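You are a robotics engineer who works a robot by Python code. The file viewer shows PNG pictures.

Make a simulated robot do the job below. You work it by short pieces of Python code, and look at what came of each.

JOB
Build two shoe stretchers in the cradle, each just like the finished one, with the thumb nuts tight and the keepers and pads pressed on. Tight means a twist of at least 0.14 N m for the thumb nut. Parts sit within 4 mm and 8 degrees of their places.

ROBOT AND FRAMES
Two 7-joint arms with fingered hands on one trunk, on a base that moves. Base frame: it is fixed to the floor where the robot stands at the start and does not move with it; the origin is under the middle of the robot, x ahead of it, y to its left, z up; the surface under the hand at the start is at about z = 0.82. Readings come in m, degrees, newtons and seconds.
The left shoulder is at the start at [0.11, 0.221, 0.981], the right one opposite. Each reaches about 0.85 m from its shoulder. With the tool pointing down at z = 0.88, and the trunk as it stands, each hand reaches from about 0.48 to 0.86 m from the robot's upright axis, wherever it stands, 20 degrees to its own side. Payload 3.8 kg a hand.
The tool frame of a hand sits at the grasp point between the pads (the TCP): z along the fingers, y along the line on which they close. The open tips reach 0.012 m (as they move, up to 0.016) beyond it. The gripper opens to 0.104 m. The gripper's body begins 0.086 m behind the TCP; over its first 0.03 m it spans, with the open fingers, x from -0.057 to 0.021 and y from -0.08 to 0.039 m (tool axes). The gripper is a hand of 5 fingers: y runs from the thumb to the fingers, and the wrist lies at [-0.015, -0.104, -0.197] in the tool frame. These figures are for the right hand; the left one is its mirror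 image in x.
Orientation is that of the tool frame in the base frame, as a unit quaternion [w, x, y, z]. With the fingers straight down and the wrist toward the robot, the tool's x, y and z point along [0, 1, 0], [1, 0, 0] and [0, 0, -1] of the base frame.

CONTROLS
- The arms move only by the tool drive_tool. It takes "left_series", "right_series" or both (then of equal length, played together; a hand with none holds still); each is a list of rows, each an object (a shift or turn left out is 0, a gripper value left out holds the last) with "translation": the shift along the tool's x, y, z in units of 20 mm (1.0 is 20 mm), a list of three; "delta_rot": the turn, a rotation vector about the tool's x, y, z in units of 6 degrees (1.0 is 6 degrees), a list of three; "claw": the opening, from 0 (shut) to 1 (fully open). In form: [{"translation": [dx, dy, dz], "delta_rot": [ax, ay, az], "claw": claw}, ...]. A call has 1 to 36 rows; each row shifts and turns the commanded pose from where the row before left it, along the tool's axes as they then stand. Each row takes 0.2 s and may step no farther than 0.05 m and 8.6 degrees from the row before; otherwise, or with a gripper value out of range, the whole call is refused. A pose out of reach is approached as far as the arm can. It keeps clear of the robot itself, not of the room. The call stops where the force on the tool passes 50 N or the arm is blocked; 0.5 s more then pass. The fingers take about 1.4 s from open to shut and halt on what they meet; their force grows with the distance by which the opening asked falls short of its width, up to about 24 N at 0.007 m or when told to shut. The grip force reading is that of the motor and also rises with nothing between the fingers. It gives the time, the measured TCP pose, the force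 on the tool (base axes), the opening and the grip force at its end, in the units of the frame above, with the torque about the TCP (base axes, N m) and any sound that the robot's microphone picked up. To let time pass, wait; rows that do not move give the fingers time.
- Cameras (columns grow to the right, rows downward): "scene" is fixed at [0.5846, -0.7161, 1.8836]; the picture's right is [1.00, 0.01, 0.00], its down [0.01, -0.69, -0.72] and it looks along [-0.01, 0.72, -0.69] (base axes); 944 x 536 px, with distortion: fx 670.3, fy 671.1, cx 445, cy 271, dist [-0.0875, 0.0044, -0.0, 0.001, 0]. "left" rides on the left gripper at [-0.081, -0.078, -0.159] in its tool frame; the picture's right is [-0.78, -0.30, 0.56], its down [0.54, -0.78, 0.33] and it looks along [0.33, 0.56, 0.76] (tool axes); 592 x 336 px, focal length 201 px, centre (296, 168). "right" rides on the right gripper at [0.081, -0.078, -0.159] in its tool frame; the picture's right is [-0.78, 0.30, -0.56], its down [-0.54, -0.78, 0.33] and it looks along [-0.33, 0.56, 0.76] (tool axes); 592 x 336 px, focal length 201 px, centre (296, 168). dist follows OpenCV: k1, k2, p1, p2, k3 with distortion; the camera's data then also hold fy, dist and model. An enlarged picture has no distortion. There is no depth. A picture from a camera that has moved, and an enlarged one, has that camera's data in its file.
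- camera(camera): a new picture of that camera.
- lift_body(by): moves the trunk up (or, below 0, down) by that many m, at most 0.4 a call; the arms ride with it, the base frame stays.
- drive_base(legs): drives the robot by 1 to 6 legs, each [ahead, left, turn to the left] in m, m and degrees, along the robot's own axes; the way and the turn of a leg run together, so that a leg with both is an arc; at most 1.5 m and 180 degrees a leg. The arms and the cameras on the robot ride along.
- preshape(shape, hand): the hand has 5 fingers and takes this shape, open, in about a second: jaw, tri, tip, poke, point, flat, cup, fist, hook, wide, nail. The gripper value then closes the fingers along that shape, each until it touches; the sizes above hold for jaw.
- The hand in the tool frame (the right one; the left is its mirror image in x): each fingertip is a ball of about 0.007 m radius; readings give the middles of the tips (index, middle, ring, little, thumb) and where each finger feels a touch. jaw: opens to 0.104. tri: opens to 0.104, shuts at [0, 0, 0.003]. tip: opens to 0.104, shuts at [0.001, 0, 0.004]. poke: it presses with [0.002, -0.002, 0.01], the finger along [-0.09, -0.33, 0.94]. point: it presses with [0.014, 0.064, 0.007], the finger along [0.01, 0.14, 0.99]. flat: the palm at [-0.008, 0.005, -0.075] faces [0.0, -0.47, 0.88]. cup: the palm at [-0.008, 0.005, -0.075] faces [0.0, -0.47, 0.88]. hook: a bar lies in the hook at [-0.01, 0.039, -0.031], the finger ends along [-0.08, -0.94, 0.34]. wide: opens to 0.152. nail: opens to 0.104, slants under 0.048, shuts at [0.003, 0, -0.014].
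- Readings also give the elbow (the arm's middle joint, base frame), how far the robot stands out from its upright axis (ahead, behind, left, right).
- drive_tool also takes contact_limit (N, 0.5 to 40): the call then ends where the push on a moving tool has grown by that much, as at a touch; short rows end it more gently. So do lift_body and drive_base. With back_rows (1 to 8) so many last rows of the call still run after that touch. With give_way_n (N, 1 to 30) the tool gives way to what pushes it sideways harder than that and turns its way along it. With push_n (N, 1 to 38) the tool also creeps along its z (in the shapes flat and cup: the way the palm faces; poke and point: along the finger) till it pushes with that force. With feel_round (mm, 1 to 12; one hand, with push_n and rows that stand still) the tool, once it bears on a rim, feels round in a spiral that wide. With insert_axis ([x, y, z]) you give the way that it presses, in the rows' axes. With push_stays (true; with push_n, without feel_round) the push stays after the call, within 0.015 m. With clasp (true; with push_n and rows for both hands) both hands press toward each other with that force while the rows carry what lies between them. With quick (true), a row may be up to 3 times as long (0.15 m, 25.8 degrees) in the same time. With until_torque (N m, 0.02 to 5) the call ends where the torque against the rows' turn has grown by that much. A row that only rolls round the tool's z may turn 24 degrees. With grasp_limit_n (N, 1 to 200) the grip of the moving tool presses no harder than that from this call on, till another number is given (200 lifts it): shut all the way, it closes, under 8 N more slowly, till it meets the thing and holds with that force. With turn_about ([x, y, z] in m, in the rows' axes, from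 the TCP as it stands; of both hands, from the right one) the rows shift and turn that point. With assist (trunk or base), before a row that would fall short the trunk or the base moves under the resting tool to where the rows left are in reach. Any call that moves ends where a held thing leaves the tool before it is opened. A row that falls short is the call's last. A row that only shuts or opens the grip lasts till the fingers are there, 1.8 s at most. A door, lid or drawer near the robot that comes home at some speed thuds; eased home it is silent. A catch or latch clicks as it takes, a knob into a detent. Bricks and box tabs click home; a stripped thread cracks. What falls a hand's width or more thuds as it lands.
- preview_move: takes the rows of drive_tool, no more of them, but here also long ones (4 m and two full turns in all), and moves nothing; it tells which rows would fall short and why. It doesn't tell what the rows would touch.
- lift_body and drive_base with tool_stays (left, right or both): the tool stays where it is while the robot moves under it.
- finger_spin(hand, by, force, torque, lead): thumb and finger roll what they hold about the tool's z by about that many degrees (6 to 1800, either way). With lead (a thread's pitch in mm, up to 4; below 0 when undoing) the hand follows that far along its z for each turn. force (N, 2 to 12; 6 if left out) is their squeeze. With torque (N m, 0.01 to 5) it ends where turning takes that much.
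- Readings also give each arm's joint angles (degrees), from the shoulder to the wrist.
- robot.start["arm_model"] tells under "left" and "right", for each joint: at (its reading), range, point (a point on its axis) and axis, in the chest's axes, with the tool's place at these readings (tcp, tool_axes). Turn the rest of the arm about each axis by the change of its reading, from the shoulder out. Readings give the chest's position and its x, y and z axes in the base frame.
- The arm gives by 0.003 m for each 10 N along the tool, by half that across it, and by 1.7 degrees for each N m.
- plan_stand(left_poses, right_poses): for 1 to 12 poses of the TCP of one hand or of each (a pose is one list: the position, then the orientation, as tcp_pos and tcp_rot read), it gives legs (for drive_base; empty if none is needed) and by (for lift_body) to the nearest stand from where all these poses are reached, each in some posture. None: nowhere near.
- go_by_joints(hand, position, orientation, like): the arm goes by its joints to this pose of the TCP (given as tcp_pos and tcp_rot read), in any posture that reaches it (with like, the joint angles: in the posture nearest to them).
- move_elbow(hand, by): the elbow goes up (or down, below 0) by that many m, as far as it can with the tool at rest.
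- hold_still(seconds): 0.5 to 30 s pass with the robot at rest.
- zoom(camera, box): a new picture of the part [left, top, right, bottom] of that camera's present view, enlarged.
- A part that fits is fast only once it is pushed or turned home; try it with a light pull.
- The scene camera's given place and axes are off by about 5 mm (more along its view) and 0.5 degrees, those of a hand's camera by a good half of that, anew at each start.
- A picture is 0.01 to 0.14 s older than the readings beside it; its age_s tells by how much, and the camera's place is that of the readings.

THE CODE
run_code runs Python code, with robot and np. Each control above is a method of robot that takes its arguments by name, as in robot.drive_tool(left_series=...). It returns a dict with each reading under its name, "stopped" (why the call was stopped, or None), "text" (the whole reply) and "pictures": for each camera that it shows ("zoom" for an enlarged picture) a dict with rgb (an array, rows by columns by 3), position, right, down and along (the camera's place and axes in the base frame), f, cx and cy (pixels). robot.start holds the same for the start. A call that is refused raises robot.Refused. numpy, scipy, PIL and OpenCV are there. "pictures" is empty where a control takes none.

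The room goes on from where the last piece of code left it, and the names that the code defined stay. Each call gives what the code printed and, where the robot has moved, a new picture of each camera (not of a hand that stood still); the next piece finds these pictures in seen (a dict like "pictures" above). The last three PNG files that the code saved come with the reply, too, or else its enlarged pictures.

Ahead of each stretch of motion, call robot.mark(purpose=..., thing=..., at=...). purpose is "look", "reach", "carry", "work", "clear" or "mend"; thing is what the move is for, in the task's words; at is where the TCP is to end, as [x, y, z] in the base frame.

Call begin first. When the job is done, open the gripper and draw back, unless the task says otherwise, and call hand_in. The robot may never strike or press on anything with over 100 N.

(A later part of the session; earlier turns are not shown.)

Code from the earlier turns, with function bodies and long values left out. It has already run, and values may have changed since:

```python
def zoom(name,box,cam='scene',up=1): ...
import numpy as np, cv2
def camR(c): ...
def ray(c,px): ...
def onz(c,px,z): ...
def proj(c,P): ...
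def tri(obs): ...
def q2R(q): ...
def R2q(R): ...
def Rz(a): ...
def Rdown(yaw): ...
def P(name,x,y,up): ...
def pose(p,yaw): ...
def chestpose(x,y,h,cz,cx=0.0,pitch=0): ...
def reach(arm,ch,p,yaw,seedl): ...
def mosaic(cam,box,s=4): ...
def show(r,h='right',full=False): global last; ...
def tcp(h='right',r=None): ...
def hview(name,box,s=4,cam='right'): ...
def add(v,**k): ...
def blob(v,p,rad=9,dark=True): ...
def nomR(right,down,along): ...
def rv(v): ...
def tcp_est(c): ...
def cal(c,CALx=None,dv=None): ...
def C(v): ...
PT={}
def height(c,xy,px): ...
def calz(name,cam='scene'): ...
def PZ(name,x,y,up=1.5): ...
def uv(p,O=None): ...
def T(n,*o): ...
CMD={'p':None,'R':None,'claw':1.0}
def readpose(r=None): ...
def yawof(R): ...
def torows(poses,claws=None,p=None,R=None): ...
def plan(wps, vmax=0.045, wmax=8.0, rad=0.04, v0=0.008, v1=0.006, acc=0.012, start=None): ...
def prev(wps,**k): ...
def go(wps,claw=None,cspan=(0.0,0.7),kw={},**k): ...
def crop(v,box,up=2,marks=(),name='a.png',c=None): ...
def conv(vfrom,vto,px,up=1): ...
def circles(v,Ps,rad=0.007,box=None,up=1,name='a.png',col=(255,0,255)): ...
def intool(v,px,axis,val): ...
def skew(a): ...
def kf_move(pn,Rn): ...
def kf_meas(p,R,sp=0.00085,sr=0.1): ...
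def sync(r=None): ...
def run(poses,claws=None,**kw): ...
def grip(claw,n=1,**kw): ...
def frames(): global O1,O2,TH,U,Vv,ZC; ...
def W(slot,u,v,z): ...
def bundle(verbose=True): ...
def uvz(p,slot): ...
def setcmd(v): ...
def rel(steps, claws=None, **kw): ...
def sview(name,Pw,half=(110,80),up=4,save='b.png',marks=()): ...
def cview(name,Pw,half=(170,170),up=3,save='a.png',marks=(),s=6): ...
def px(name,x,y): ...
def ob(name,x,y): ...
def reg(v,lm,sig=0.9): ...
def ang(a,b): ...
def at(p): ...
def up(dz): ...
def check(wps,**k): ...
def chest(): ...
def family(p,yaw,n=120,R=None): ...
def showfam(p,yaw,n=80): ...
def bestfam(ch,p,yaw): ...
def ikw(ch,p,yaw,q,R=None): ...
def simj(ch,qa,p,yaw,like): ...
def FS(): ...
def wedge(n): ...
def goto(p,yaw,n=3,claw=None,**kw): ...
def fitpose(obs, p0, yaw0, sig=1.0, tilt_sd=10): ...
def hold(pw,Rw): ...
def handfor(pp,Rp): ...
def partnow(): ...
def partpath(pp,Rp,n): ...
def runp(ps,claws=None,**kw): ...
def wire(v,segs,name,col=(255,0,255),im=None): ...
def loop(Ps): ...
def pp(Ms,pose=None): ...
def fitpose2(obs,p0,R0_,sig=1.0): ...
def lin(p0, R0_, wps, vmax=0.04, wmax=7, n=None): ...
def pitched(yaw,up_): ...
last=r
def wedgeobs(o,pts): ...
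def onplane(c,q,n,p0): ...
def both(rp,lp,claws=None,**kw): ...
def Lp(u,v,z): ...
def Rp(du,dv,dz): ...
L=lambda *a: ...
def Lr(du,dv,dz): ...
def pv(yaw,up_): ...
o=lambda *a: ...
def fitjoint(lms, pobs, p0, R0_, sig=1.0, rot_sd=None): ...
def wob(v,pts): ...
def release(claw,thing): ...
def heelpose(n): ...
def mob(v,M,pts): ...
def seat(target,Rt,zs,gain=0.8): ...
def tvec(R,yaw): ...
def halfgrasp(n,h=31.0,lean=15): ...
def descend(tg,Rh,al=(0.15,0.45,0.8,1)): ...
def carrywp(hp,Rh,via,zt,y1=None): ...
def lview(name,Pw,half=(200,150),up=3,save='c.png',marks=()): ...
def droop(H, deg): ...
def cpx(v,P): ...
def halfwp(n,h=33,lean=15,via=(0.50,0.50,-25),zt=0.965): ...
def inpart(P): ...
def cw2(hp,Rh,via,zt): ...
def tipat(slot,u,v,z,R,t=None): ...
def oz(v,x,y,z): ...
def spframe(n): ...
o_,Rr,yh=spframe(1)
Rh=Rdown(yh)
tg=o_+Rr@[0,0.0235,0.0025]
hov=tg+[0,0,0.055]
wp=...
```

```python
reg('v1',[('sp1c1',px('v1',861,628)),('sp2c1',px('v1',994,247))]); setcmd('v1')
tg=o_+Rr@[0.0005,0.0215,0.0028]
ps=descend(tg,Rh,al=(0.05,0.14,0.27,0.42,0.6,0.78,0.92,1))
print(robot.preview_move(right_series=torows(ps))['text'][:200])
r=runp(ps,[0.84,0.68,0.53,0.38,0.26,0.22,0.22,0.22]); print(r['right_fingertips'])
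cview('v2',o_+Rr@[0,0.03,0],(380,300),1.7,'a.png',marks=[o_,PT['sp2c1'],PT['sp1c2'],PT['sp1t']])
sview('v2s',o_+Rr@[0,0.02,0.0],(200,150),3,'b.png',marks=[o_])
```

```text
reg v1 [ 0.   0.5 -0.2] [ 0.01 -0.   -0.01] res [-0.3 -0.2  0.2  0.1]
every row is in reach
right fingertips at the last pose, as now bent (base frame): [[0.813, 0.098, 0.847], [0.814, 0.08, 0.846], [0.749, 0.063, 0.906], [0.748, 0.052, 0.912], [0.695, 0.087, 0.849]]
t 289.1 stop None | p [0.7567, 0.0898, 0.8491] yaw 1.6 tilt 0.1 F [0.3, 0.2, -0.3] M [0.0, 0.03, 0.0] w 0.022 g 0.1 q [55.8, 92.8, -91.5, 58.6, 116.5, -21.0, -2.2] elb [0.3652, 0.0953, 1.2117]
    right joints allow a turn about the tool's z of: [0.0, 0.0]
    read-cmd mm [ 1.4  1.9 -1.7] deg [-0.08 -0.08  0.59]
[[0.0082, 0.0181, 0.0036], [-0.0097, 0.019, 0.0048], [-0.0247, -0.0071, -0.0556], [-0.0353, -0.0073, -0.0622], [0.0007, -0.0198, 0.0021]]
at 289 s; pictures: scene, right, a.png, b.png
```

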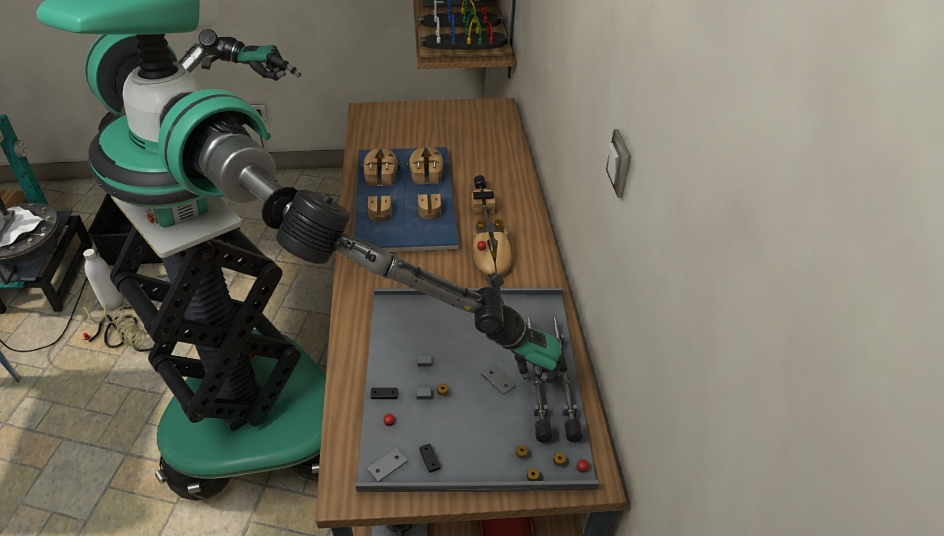

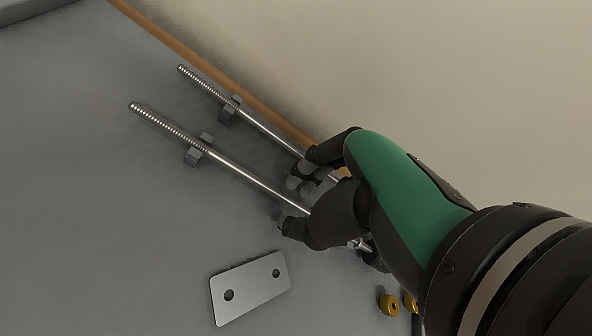

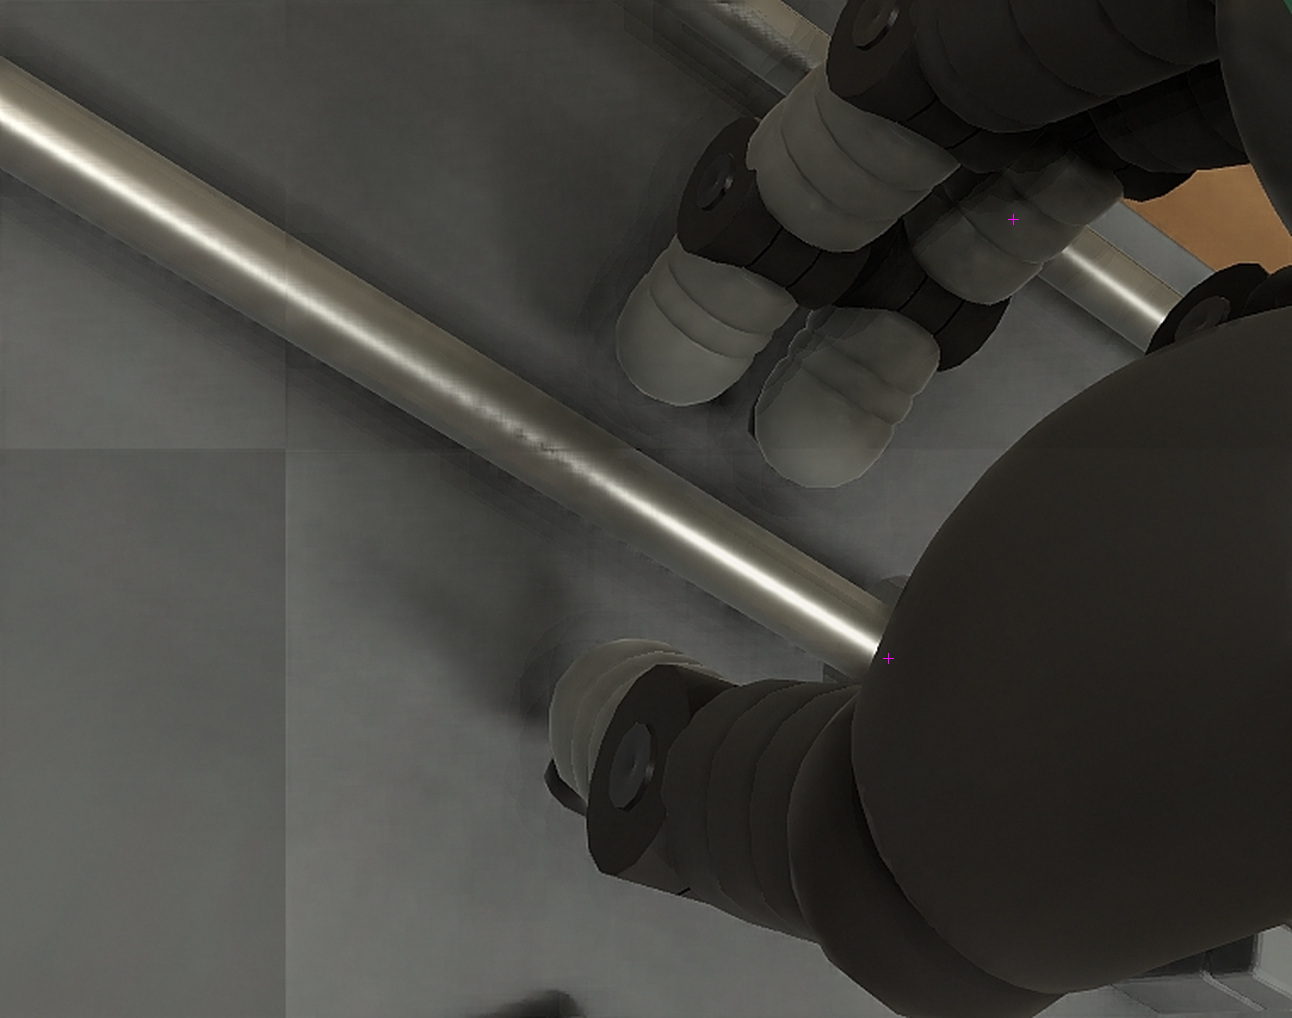

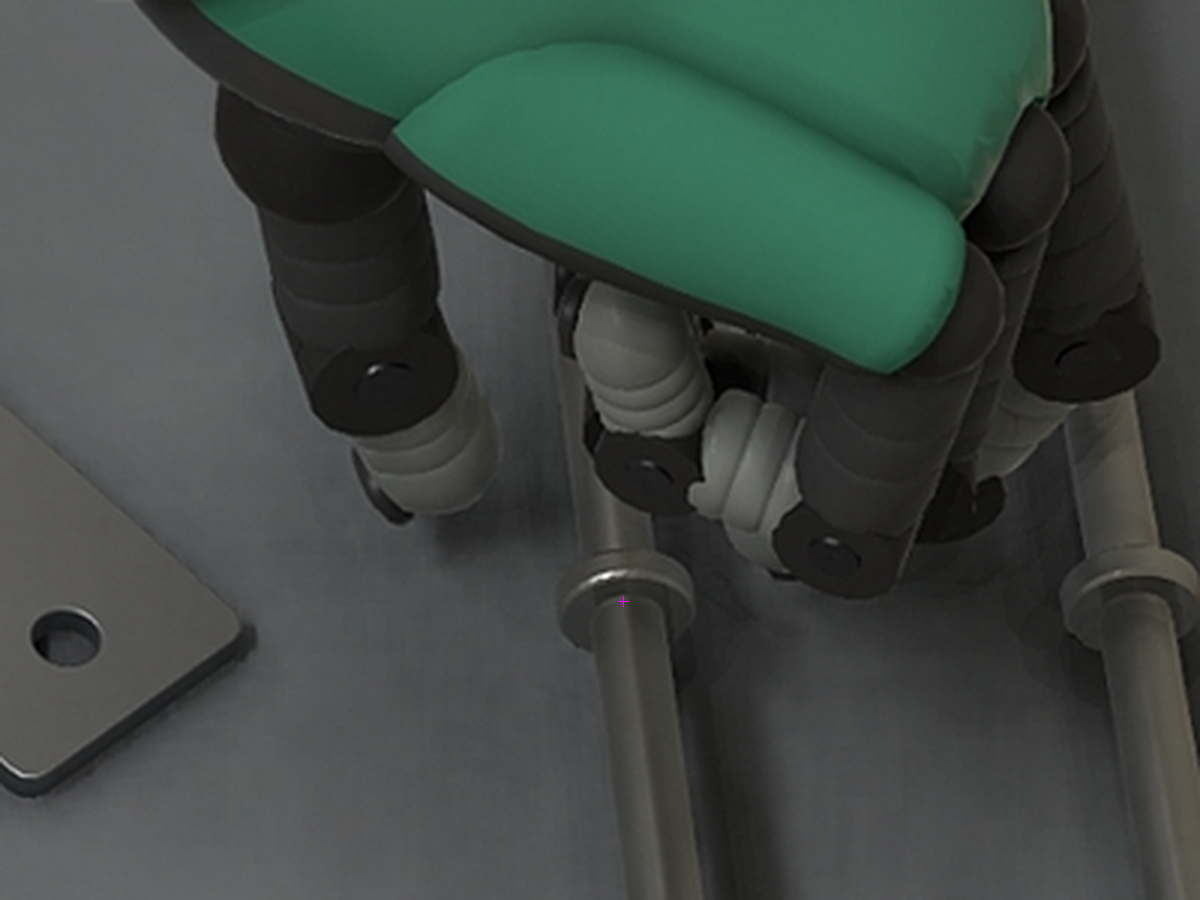

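```python
r=grip(0.0,grasp_limit_n=18); print(r['right_fingertips'])
cview('v3',o_+Rr@[0,0.09,0],(480,380),1.35,'a.png',marks=[o_,PT['sp2c1'],PT['sp1c2'],PT['sp1t']])
sview('v3s',o_+Rr@[0,0.0,0.0],(200,200),2.5,'b.png',marks=[o_,PT['sp1c2']])
```

```text
t 290.8 stop None | p [0.7553, 0.0873, 0.8494] yaw 1.5 tilt 0.1 F [0.4, 0.4, -0.2] M [0.02, 0.02, 0.02] w 0.0001 g 17.7 q [55.8, 93.0, -91.5, 58.9, 116.4, -20.9, -2.0] elb [0.3654, 0.0937, 1.2112]
    left_mean force: [0.0, -0.13, 0.07]
    right_mean force: [0.0, 0.03, -0.01]
    right_touch: [[0.0086, 0.0065, -0.016], -, -, -, -]
    right joints allow a turn about the tool's z of: [0.0, 0.0]
    tips [0.0086, 0.0045, 0.0037] [-0.0002, -0.001, 0.001]
[[0.0086, 0.0045, 0.0037], [-0.0087, 0.0036, 0.0027], [-0.0254, -0.007, -0.0611], [-0.0351, -0.0078, -0.0667], [-0.0002, -0.001, 0.001]]
at 291 s; pictures: scene, right, a.png, b.png
```

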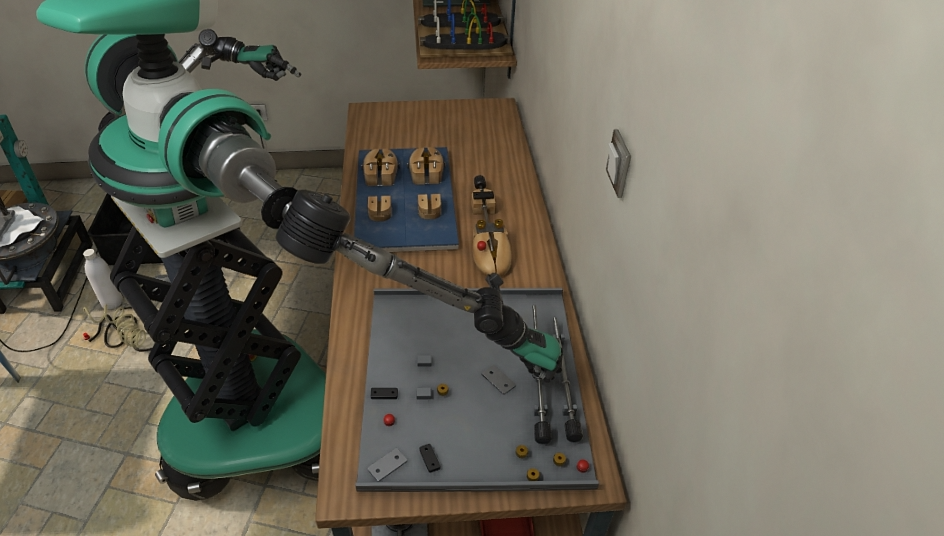

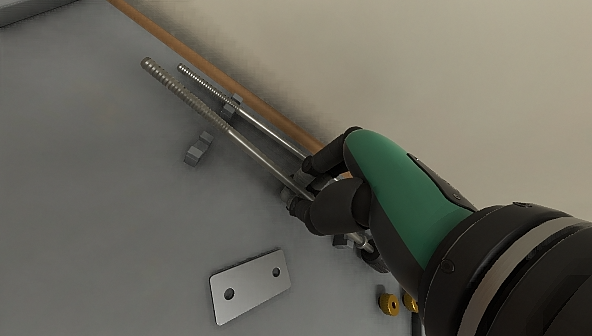

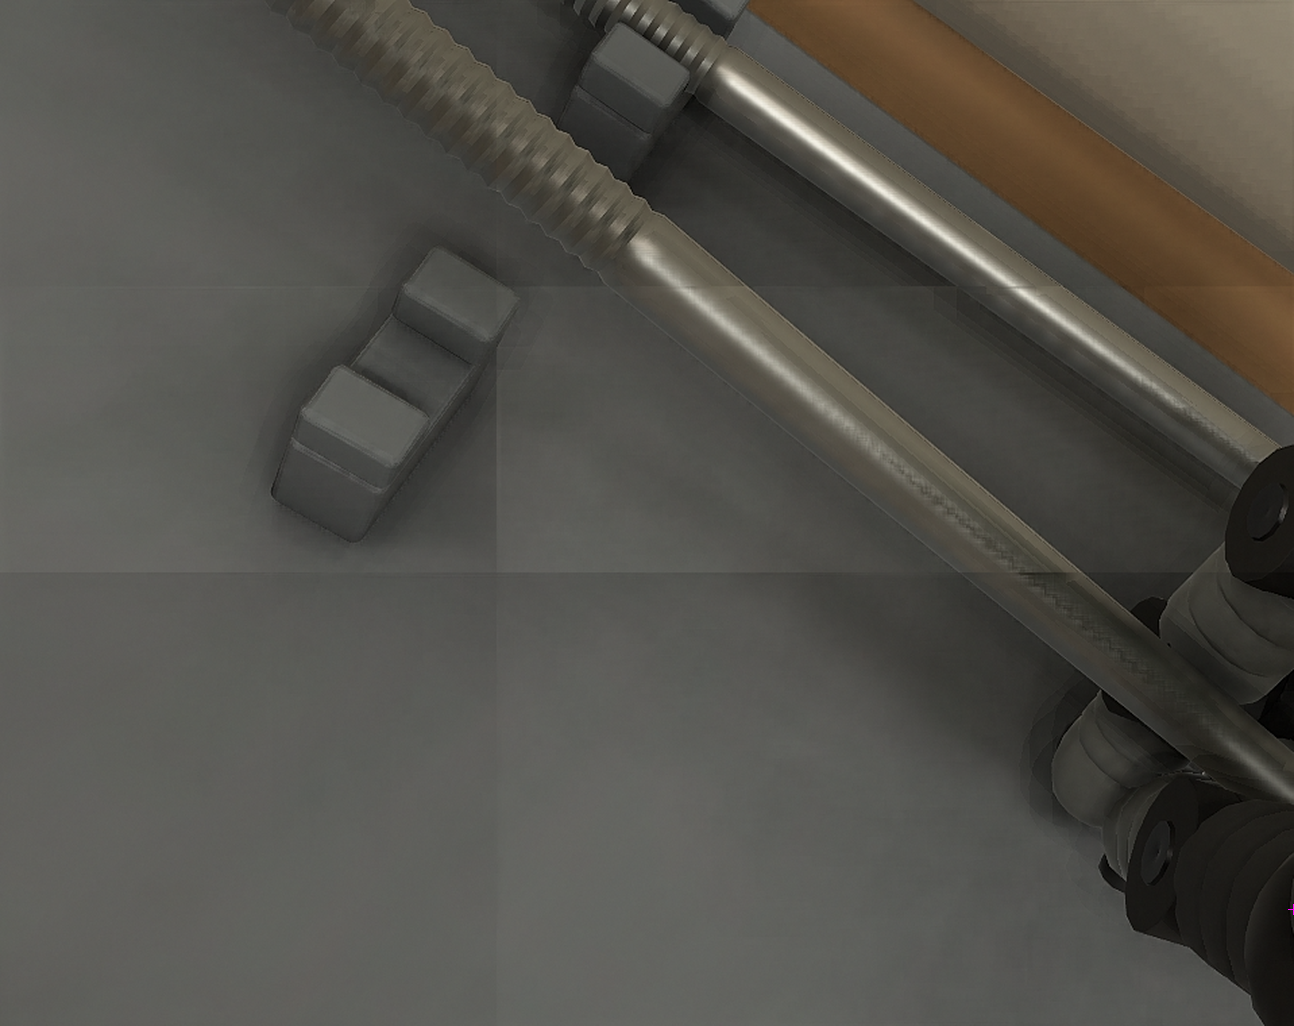

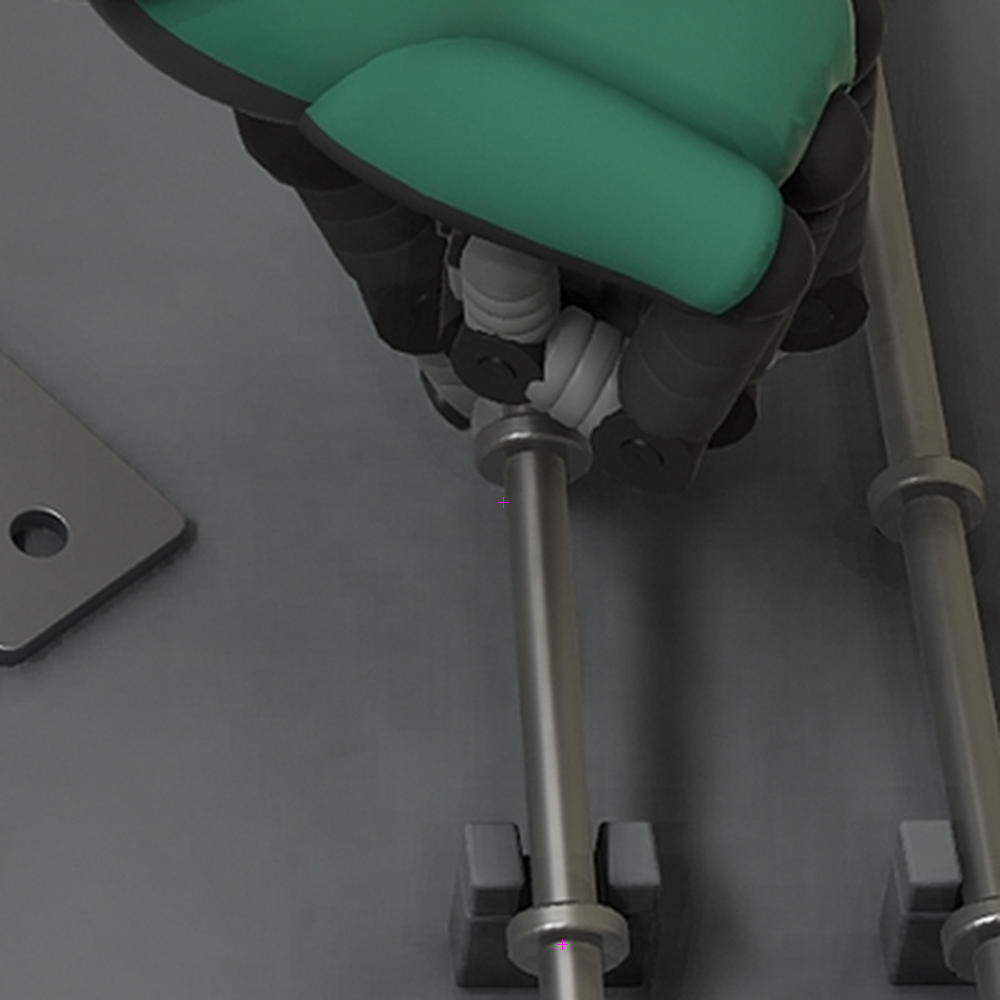

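```python
def axisplane(v,pa,pb):
    c=C(v); o,d1=ray(c,px(v,*pa)); _,d2=ray(c,px(v,*pb)); n=np.cross(d1,d2); return o,n/np.linalg.norm(n)
# rod centre line in v2 (mid between the silhouette edges)
o,n=axisplane('v2',(0,(57+160)/2),(800,(548+640)/2))
pT,RT=C('v2')['T']; print('tcp',pT)
P0=o_+Rr@[0,0.0215,0]; print('z of rod if x as known',P0[2]+((o-P0)@n)/n[2], 'n',n)
for nm,q,rr in[('index',(683,342),0),('middle',(823,423),0)]:
    print(nm,[ (intool('v2',px('v2',*q),0,xx)*1000).round(1) for xx in([0.0082] if nm=='index' else [-0.0097])])
# pose now
o1,n1=axisplane('v3',(340,0),(1100,638)); o2,n2=axisplane('v3s',(536,480),(562,880))
d=np.cross(n1,n2); d/=np.linalg.norm(d)*np.sign(d[1]); print('dir',d,'pitch',np.degrees(np.arcsin(d[2])),'yaw',np.degrees(np.arctan2(d[1],d[0]))-90)
for yy in(0.005,0.066,0.088,0.178):
    A=np.array([n1,n2,[0,1,0]]); print(np.linalg.solve(A,[n1@o1,n2@o2,yy]).round(4))
print(last['text'])
```

```text
tcp [0.7562 0.0897 0.8496]
z of rod if x as known 0.8497780988481249 n [-0.8937 -0.0217 -0.4482]
index [array([ 8.2, 17.6,  3.9])]
middle [array([-9.7, 18.5,  4. ])]
dir [0.0187 0.9888 0.1482] pitch 8.520187992381079 yaw -1.0856513257161566
[0.7564 0.005  0.8537]
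[0.7576 0.066  0.8629]
[0.758  0.088  0.8662]
[0.7597 0.178  0.8797]
clock: 290.8
left_tcp_pos: [0.1257, 0.9394, 1.0192]
left_tcp_rot: [0.227, 0.721, 0.624, 0.198]
left_force: [0.2, 0.0, -0.1]
left_mean force: [0.0, -0.13, 0.07]
left_moment: [-0.02, 0.02, 0.02]
left_gripper_width: 0.0
left_grasp_force: 0.0
left_shape: point
left_fingertips: [[-0.0141, 0.0632, -0.0001], [0.0098, -0.007, -0.0591], [0.0246, -0.0096, -0.0616], [0.037, -0.0103, -0.0672], [-0.0184, 0.0296, -0.0272]]
left_joint angles: [-7.0, 35.4, 26.9, 118.6, 96.8, -68.6, -49.8]
left_elbow: [-0.2671, 0.7548, 0.9877]
right_tcp_pos: [0.7553, 0.0873, 0.8494]
right_tcp_rot: [0.0, 0.698, 0.716, -0.001]
right_force: [0.4, 0.4, -0.2]
right_mean force: [0.0, 0.03, -0.01]
right_moment: [0.02, 0.02, 0.02]
right_gripper_width: 0.0001
right_grasp_force: 17.7
right_shape: tri
right_fingertips: [[0.0086, 0.0045, 0.0037], [-0.0087, 0.0036, 0.0027], [-0.0254, -0.007, -0.0611], [-0.0351, -0.0078, -0.0667], [-0.0002, -0.001, 0.001]]
right_touch: [[0.0086, 0.0065, -0.016], -, -, -, -]
right_joint angles: [55.8, 93.0, -91.5, 58.9, 116.4, -20.9, -2.0]
right_elbow: [0.3654, 0.0937, 1.2112]
right joints allow a turn about the tool's z of: [0.0, 0.0]
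trunk travel left (down, up): [-0.296, 0.161]
robot x, y, heading: [-0.0079, 0.4468, 41.9]
stands out: [0.463, 0.371, 0.497, 0.841]
chest position: [-0.0155, 0.4423, 1.2233]
chest axes: [[0.7416, 0.6671, -0.0706], [-0.6688, 0.7434, 0.0002], [0.0526, 0.0471, 0.9975]]
at 291 s; pictures: none, as the robot has not moved
```

```python
r=robot.hold_still(seconds=2.0); show(r); print(r['right_force'],r['right_moment'],r.get('right_mean force'))
```

```text
t 292.8 stop None | p [0.7553, 0.0873, 0.8494] yaw 1.5 tilt 0.1 F [0.5, 0.1, -0.8] M [-0.01, -0.01, -0.03] w 0.0001 g 17.7 q [55.8, 92.9, -91.5, 58.9, 116.4, -20.9, -2.0] elb [0.3654, 0.0937, 1.2112]
    left_mean force: [-0.17, -0.19, -0.2]
    right_mean force: [-0.02, 0.21, -0.04]
    right_touch: [[0.0091, 0.0072, -0.0162], -, -, -, -]
[0.5, 0.1, -0.8] [-0.01, -0.01, -0.03] [-0.02, 0.21, -0.04]
at 293 s; pictures: scene
```

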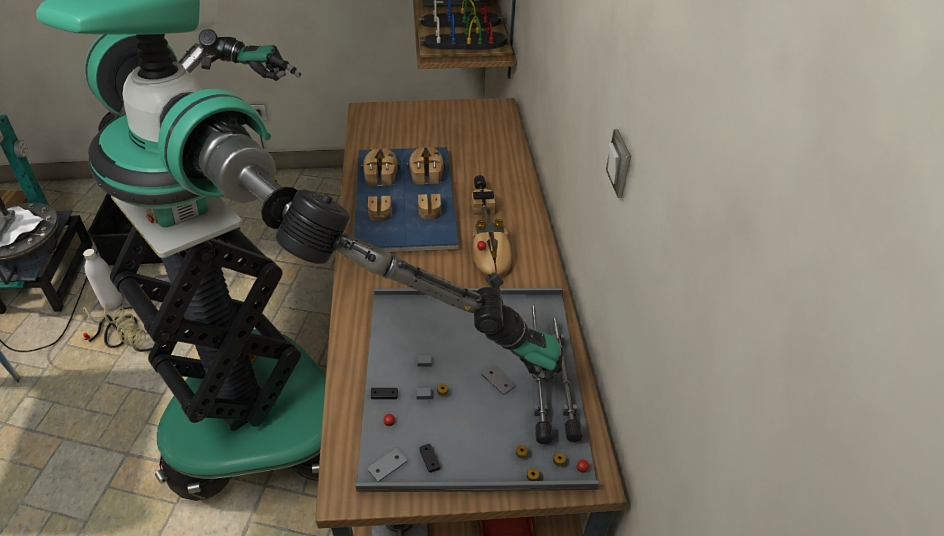

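```python
sync(); robot.mark(purpose='mend',thing='spindle',at=at(CMD['p']+[0,0,-0.003]))
p0=CMD['p'].copy(); ps=[(p0+[-0.0002*i,0,-z/1000],CMD['R']) for i,z in enumerate((1,2,3,4,4,4,4,4,4,4,4))]; ps=[(np.r_[max(p[0],p0[0]-0.0008),p[1:]],R) for p,R in ps]
r=runp(ps,[0.035,0.07,0.105,0.14,0.175,None,None,None,None,None,None]); print(r['right_fingertips'])
cview('v4',o_+Rr@[0,0.09,0],(480,380),1.35,'a.png',marks=[o_,PT['sp2c1'],PT['sp1c2'],PT['sp1t']])
sview('v4s',o_+Rr@[0,0.0,0.0],(200,200),2.5,'b.png',marks=[o_,PT['sp1c2']])
```

```text
t 295.3 stop None | p [0.7539, 0.0885, 0.8465] yaw 1.5 tilt 0.1 F [0.4, -0.3, 1.1] M [-0.01, 0.0, 0.01] w 0.0188 g 0.2 q [55.5, 92.5, -91.9, 58.4, 117.5, -20.4, -2.7] elb [0.3656, 0.0955, 1.2089]
    left_mean force: [0.0, -0.16, -0.3]
    right_mean force: [-0.08, -0.11, 0.07]
    right joints allow a turn about the tool's z of: [0.0, 0.0]
    read-cmd mm [-0.6  1.2  1.1] deg [0. 0. 0.]
[[0.0089, 0.0165, 0.0039], [-0.0086, 0.0164, 0.0041], [-0.0248, -0.0068, -0.0562], [-0.0365, -0.008, -0.0627], [0.0002, -0.0167, 0.0019]]
at 295 s; pictures: scene, right, a.png, b.png
```

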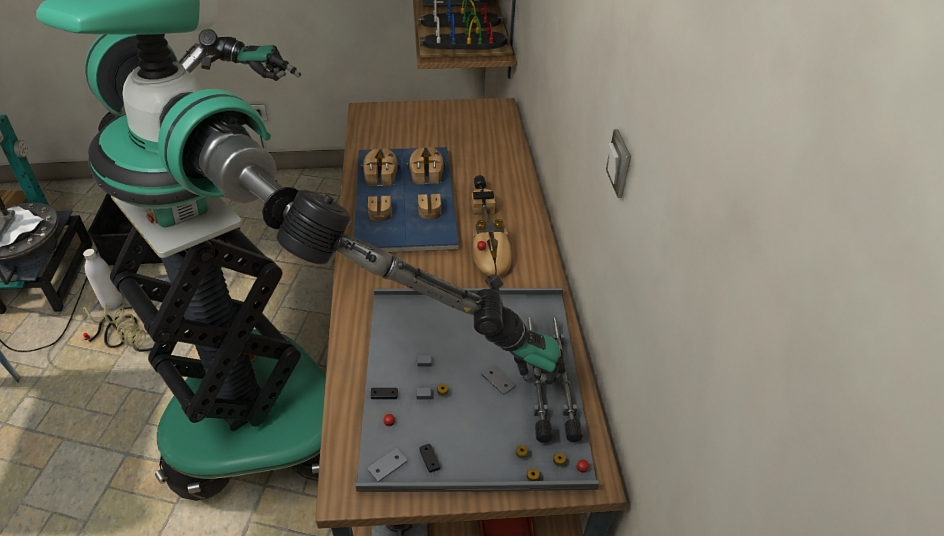

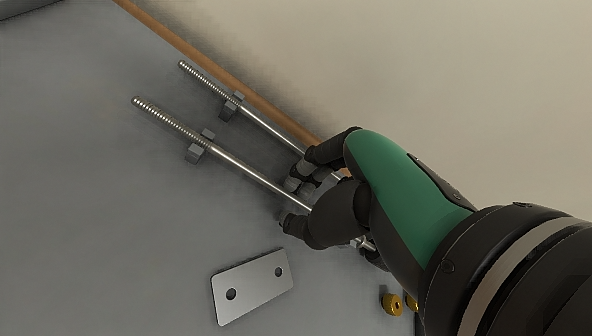

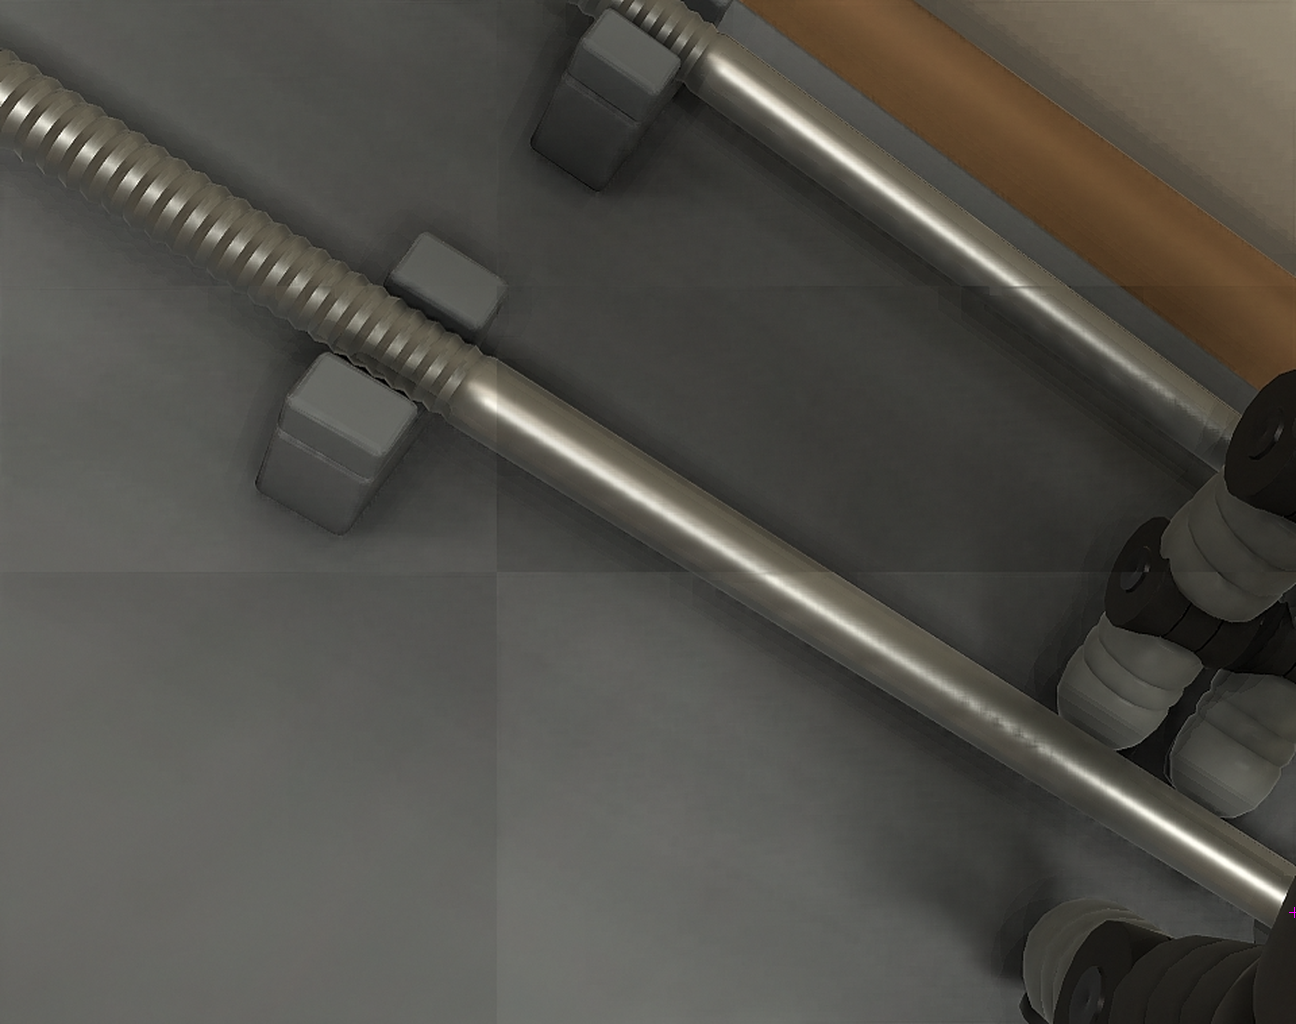

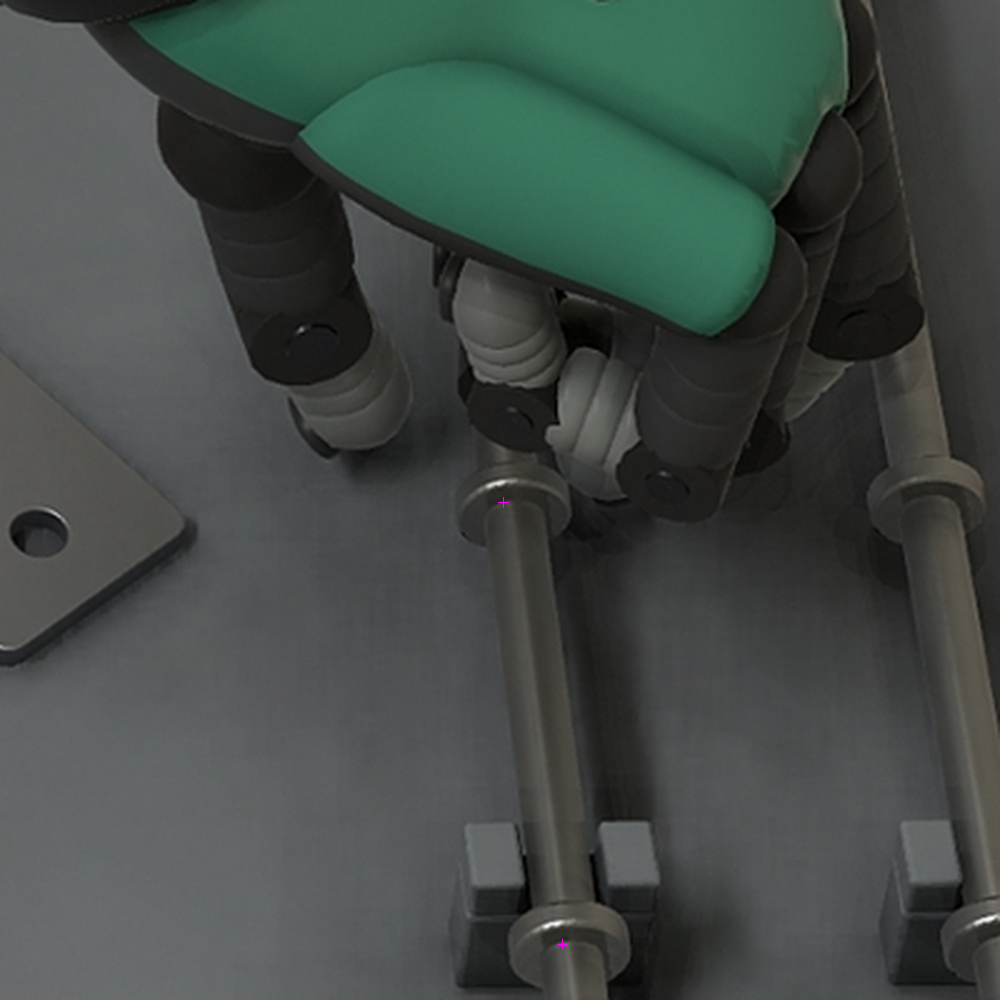

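```python
ch=chest()
poses={'knob1':((0.757,-0.041,0.851),1),'knob2':((0.812,-0.04,0.851),1),'kp1':(W(1,0,-212,0.862),4),'kp2':(W(2,0,-212,0.862),4),'S1':((0.683,0.089,0.835),40),'S2':((0.477,-0.103,0.835),-49),
'sp1':(W(1,0,0,0.89),94),'sp2':(W(2,0,0,0.89),94),'sq1':(W(1,0,0,0.89),4),'sq2':(W(2,0,0,0.89),4),'K1':((0.46,0.05,0.835),91),'K2':((0.551,-0.09,0.835),23),'kk1':(W(1,0,-133,0.88),94),'kk2':(W(2,0,-133,0.88),94),
'n3':((0.782,-0.094,0.84),0),'n4':((0.732,-0.126,0.84),0),'pad2':((0.825,-0.11,0.84),-20),'pad1':((0.475,-0.015,0.84),0),'pp1':(W(1,27,66,0.89),10),'pp2':(W(2,27,66,0.89),10),'nut2':(W(2,21,0,0.9),94),'nut2b':(W(2,21,0,0.9),30)}
for dy,dz in[(-0.10,-0.05),(-0.10,-0.09),(-0.13,-0.07)]:
    c2=(ch[0]+[0,dy,dz],ch[1]); out=[]
    for k,(p,y) in poses.items():
        b=bestfam(c2,p,y); out.append(f'{k}:'+('--' if b is None else '%.0f/%.0f'%(b[0],np.degrees(b[1][5]))))
    print(dy,dz,' '.join(out))
```

```text
-0.1 -0.05 knob1:26/-34 knob2:18/-36 kp1:21/-92 kp2:36/-78 S1:34/-35 S2:12/-34 sp1:40/-38 sp2:43/-46 sq1:27/-88 sq2:28/-76 K1:18/-55 K2:14/-29 kk1:33/-34 kk2:40/-39 n3:18/-37 n4:25/-32 pad2:-- pad1:8/-11 pp1:16/-82 pp2:-- nut2:40/-50 nut2b:38/-60
-0.1 -0.09 knob1:33/-42 knob2:25/-40 kp1:19/-94 kp2:34/-81 S1:38/-43 S2:4/-37 sp1:44/-43 sp2:44/-50 sq1:25/-90 sq2:30/-80 K1:12/-65 K2:12/-30 kk1:33/-40 kk2:43/-44 n3:25/-39 n4:28/-43 pad2:-- pad1:-- pp1:17/-85 pp2:-- nut2:41/-53 nut2b:39/-64
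-0.13 -0.07 knob1:32/-38 knob2:26/-35 kp1:25/-90 kp2:36/-79 S1:35/-37 S2:8/-42 sp1:44/-41 sp2:34/-51 sq1:22/-88 sq2:19/-75 K1:13/-62 K2:13/-26 kk1:36/-37 kk2:43/-42 n3:25/-34 n4:27/-38 pad2:-- pad1:4/-13 pp1:3/-77 pp2:-- nut2:20/-56 nut2b:31/-61
at 295 s; pictures: none, as the robot has not moved
```

```python
kn1=np.array([0.7574,-0.041,0.848])
robot.mark(purpose='reach',thing='spindle',at=at(kn1+[0,0,0.003]))
wp=[(CMD['p']+[0,0,0.045],1.0),(np.array([0.757,0.062,0.962]),1.0)]
if check(wp):
    r=go(wp,claw=0.36,cspan=(0.4,0.9))
    r=robot.drive_base(legs=[[-0.0668,-0.0744,0]]); show(r); print(r['robot x, y, heading'])
    if not r['stopped']:
        r=robot.lift_body(by=-0.06); show(r); print(r['chest position'],r['left_tcp_pos']); sync(r)
        cview('w0',kn1+[0,0.02,0],(380,300),1.7,'a.png',marks=[kn1,PT['sp1c2'],PT['sp2c2'],PT['sp1c1']])
        sview('w0s',kn1+[0.02,0.02,0.02],(260,230),2.4,'b.png',marks=[kn1,PT['sp1c2'],PT['sp2c2']])
```

```text
t 297.2 stop None | p [0.7566, 0.0624, 0.9622] yaw 0.9 tilt 0.0 F [0.1, -0.2, 1.2] M [0.0, 0.0, -0.01] w 0.0373 g 0.1 q [64.0, 102.9, -82.2, 63.7, 105.9, -36.8, 0.0] elb [0.3338, 0.0661, 1.2437]
    right joints allow a turn about the tool's z of: [100.0, -40.0]
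    read-cmd mm [-0.4  0.4  0.2] deg [ 0.    0.   -0.11]
t 299.0 stop None | p [0.7571, -0.0392, 0.9612] yaw 0.9 tilt 0.2 F [-0.9, 1.0, 0.2] M [0.02, -0.01, 0.0] w 0.0374 g 0.1 q [64.0, 102.9, -82.1, 63.6, 105.9, -36.9, -0.1] elb [0.3334, -0.0313, 1.2439]
[-0.0104, 0.3504, 41.9]
t 300.3 stop None | p [0.7556, -0.0385, 0.9037] yaw 0.9 tilt 0.0 F [-0.3, 0.1, -0.5] M [0.03, -0.04, 0.0] w 0.0374 g 0.0 q [56.7, 106.2, -77.2, 65.8, 113.5, -33.8, -3.0] elb [0.3394, -0.0249, 1.1975]
[-0.0051, 0.3534, 1.1637] [0.1255, 0.8408, 0.9601]
at 300 s; pictures: scene, right, left, a.png, b.png
```

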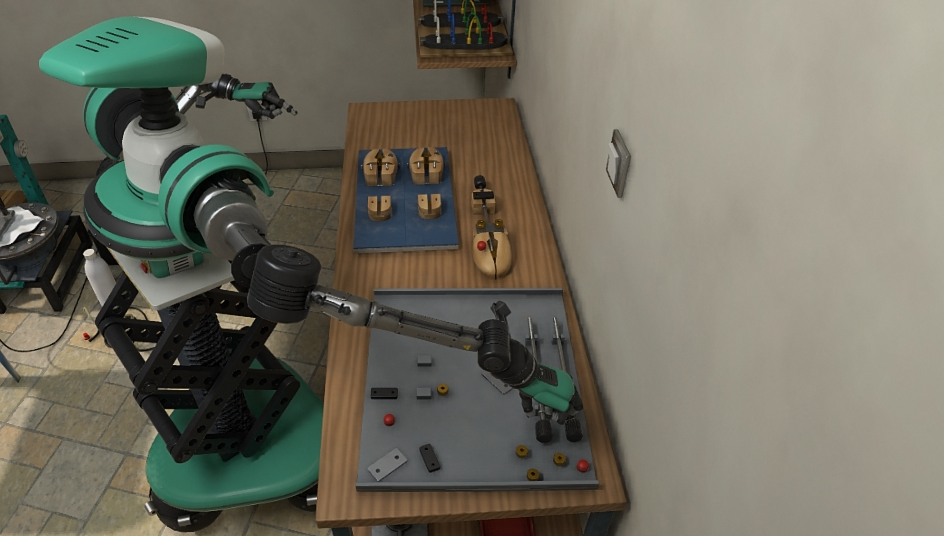

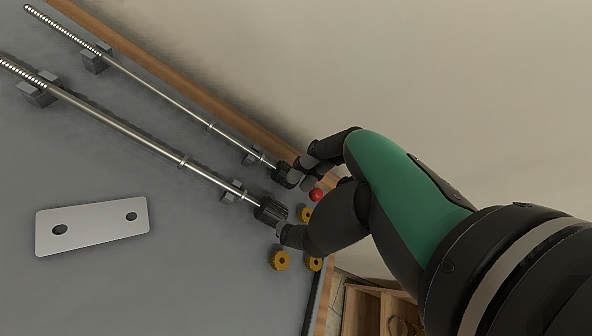

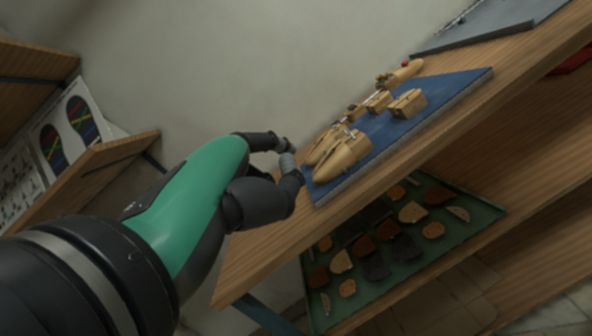

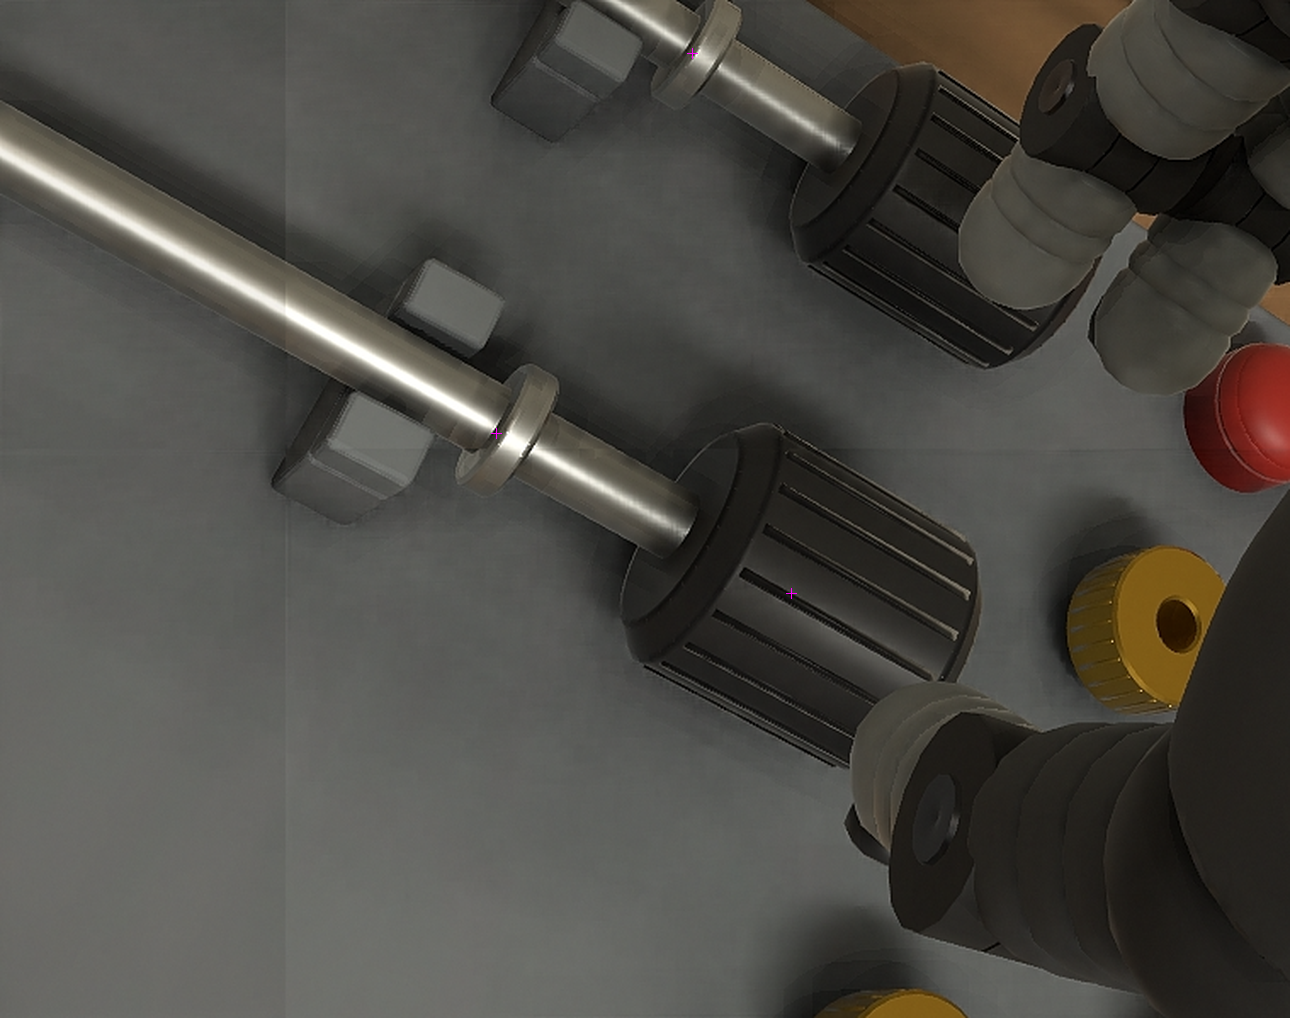

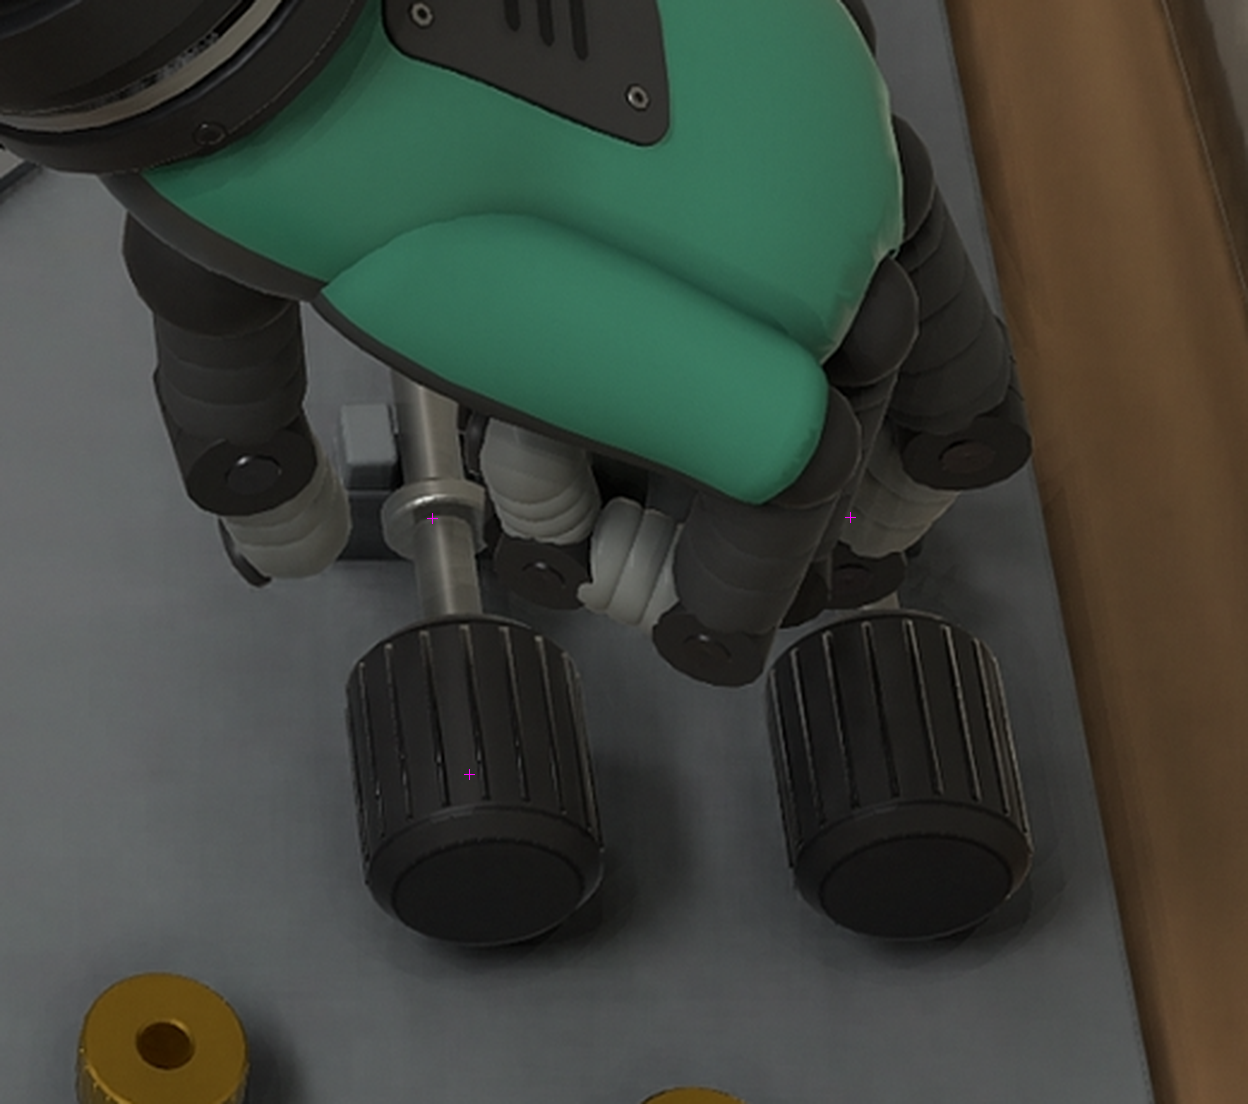

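```python
reg('w0',[('sp2c2',px('w0',697,52))]); setcmd('w0')
c2=tri([ob('w0',508,428),ob('w0s',434,520)]); print('rear collar',c2)
kf=oz('w0',681,527,0.848); ke=oz('w0s',488,889,0.848); print('knob front',kf,'end',ke)
kn1=(kf+ke)/2; d=oz('w0',0,(100+183)/2,0.848)-ke; yh=np.degrees(np.arctan2(d[1],d[0]))-90; print(kn1,yh)
Rh=Rdown(yh); tg=kn1+[0,0.0003,0.0042]
r=runp(descend(tg,Rh,al=(0.12,0.35,0.6,0.8,0.93,1)),contact_limit=4); print(r['right_fingertips'])
cview('w1',kn1+[0,0.02,0],(380,300),1.7,'a.png',marks=[kn1,kf,PT['sp2c2']])
sview('w1s',kn1+[0.02,0.0,0.01],(200,150),3,'b.png',marks=[kn1,ke])
```

```text
reg w0 [-0.3  0.4 -0.3] [0.   0.01 0.01] res [-0.2  0. ]
rear collar (array([ 0.7568, -0.0023,  0.8483]), [0.3, 0.3])
knob front [ 0.7573 -0.0251  0.848 ] end [ 0.7582 -0.0581  0.848 ]
[ 0.7577 -0.0416  0.848 ] 0.7868909119924439
t 302.8 stop None | p [0.7583, -0.0418, 0.8508] yaw 0.9 tilt 0.1 F [-0.2, -0.1, -0.3] M [-0.01, -0.05, -0.01] w 0.0374 g 0.2 q [57.3, 101.2, -84.7, 61.3, 120.0, -27.8, -8.0] elb [0.3559, -0.0147, 1.1795]
    right joints allow a turn about the tool's z of: [0.0, 0.0]
    read-cmd mm [ 0.6 -0.5 -1.4] deg [0.08 0.08 0.1 ]
[[0.0085, 0.0245, 0.0041], [-0.0087, 0.0255, 0.0038], [-0.0248, -0.0068, -0.0562], [-0.0365, -0.008, -0.0627], [-0.0007, -0.0272, 0.0036]]
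at 303 s; pictures: scene, right, a.png, b.png
```

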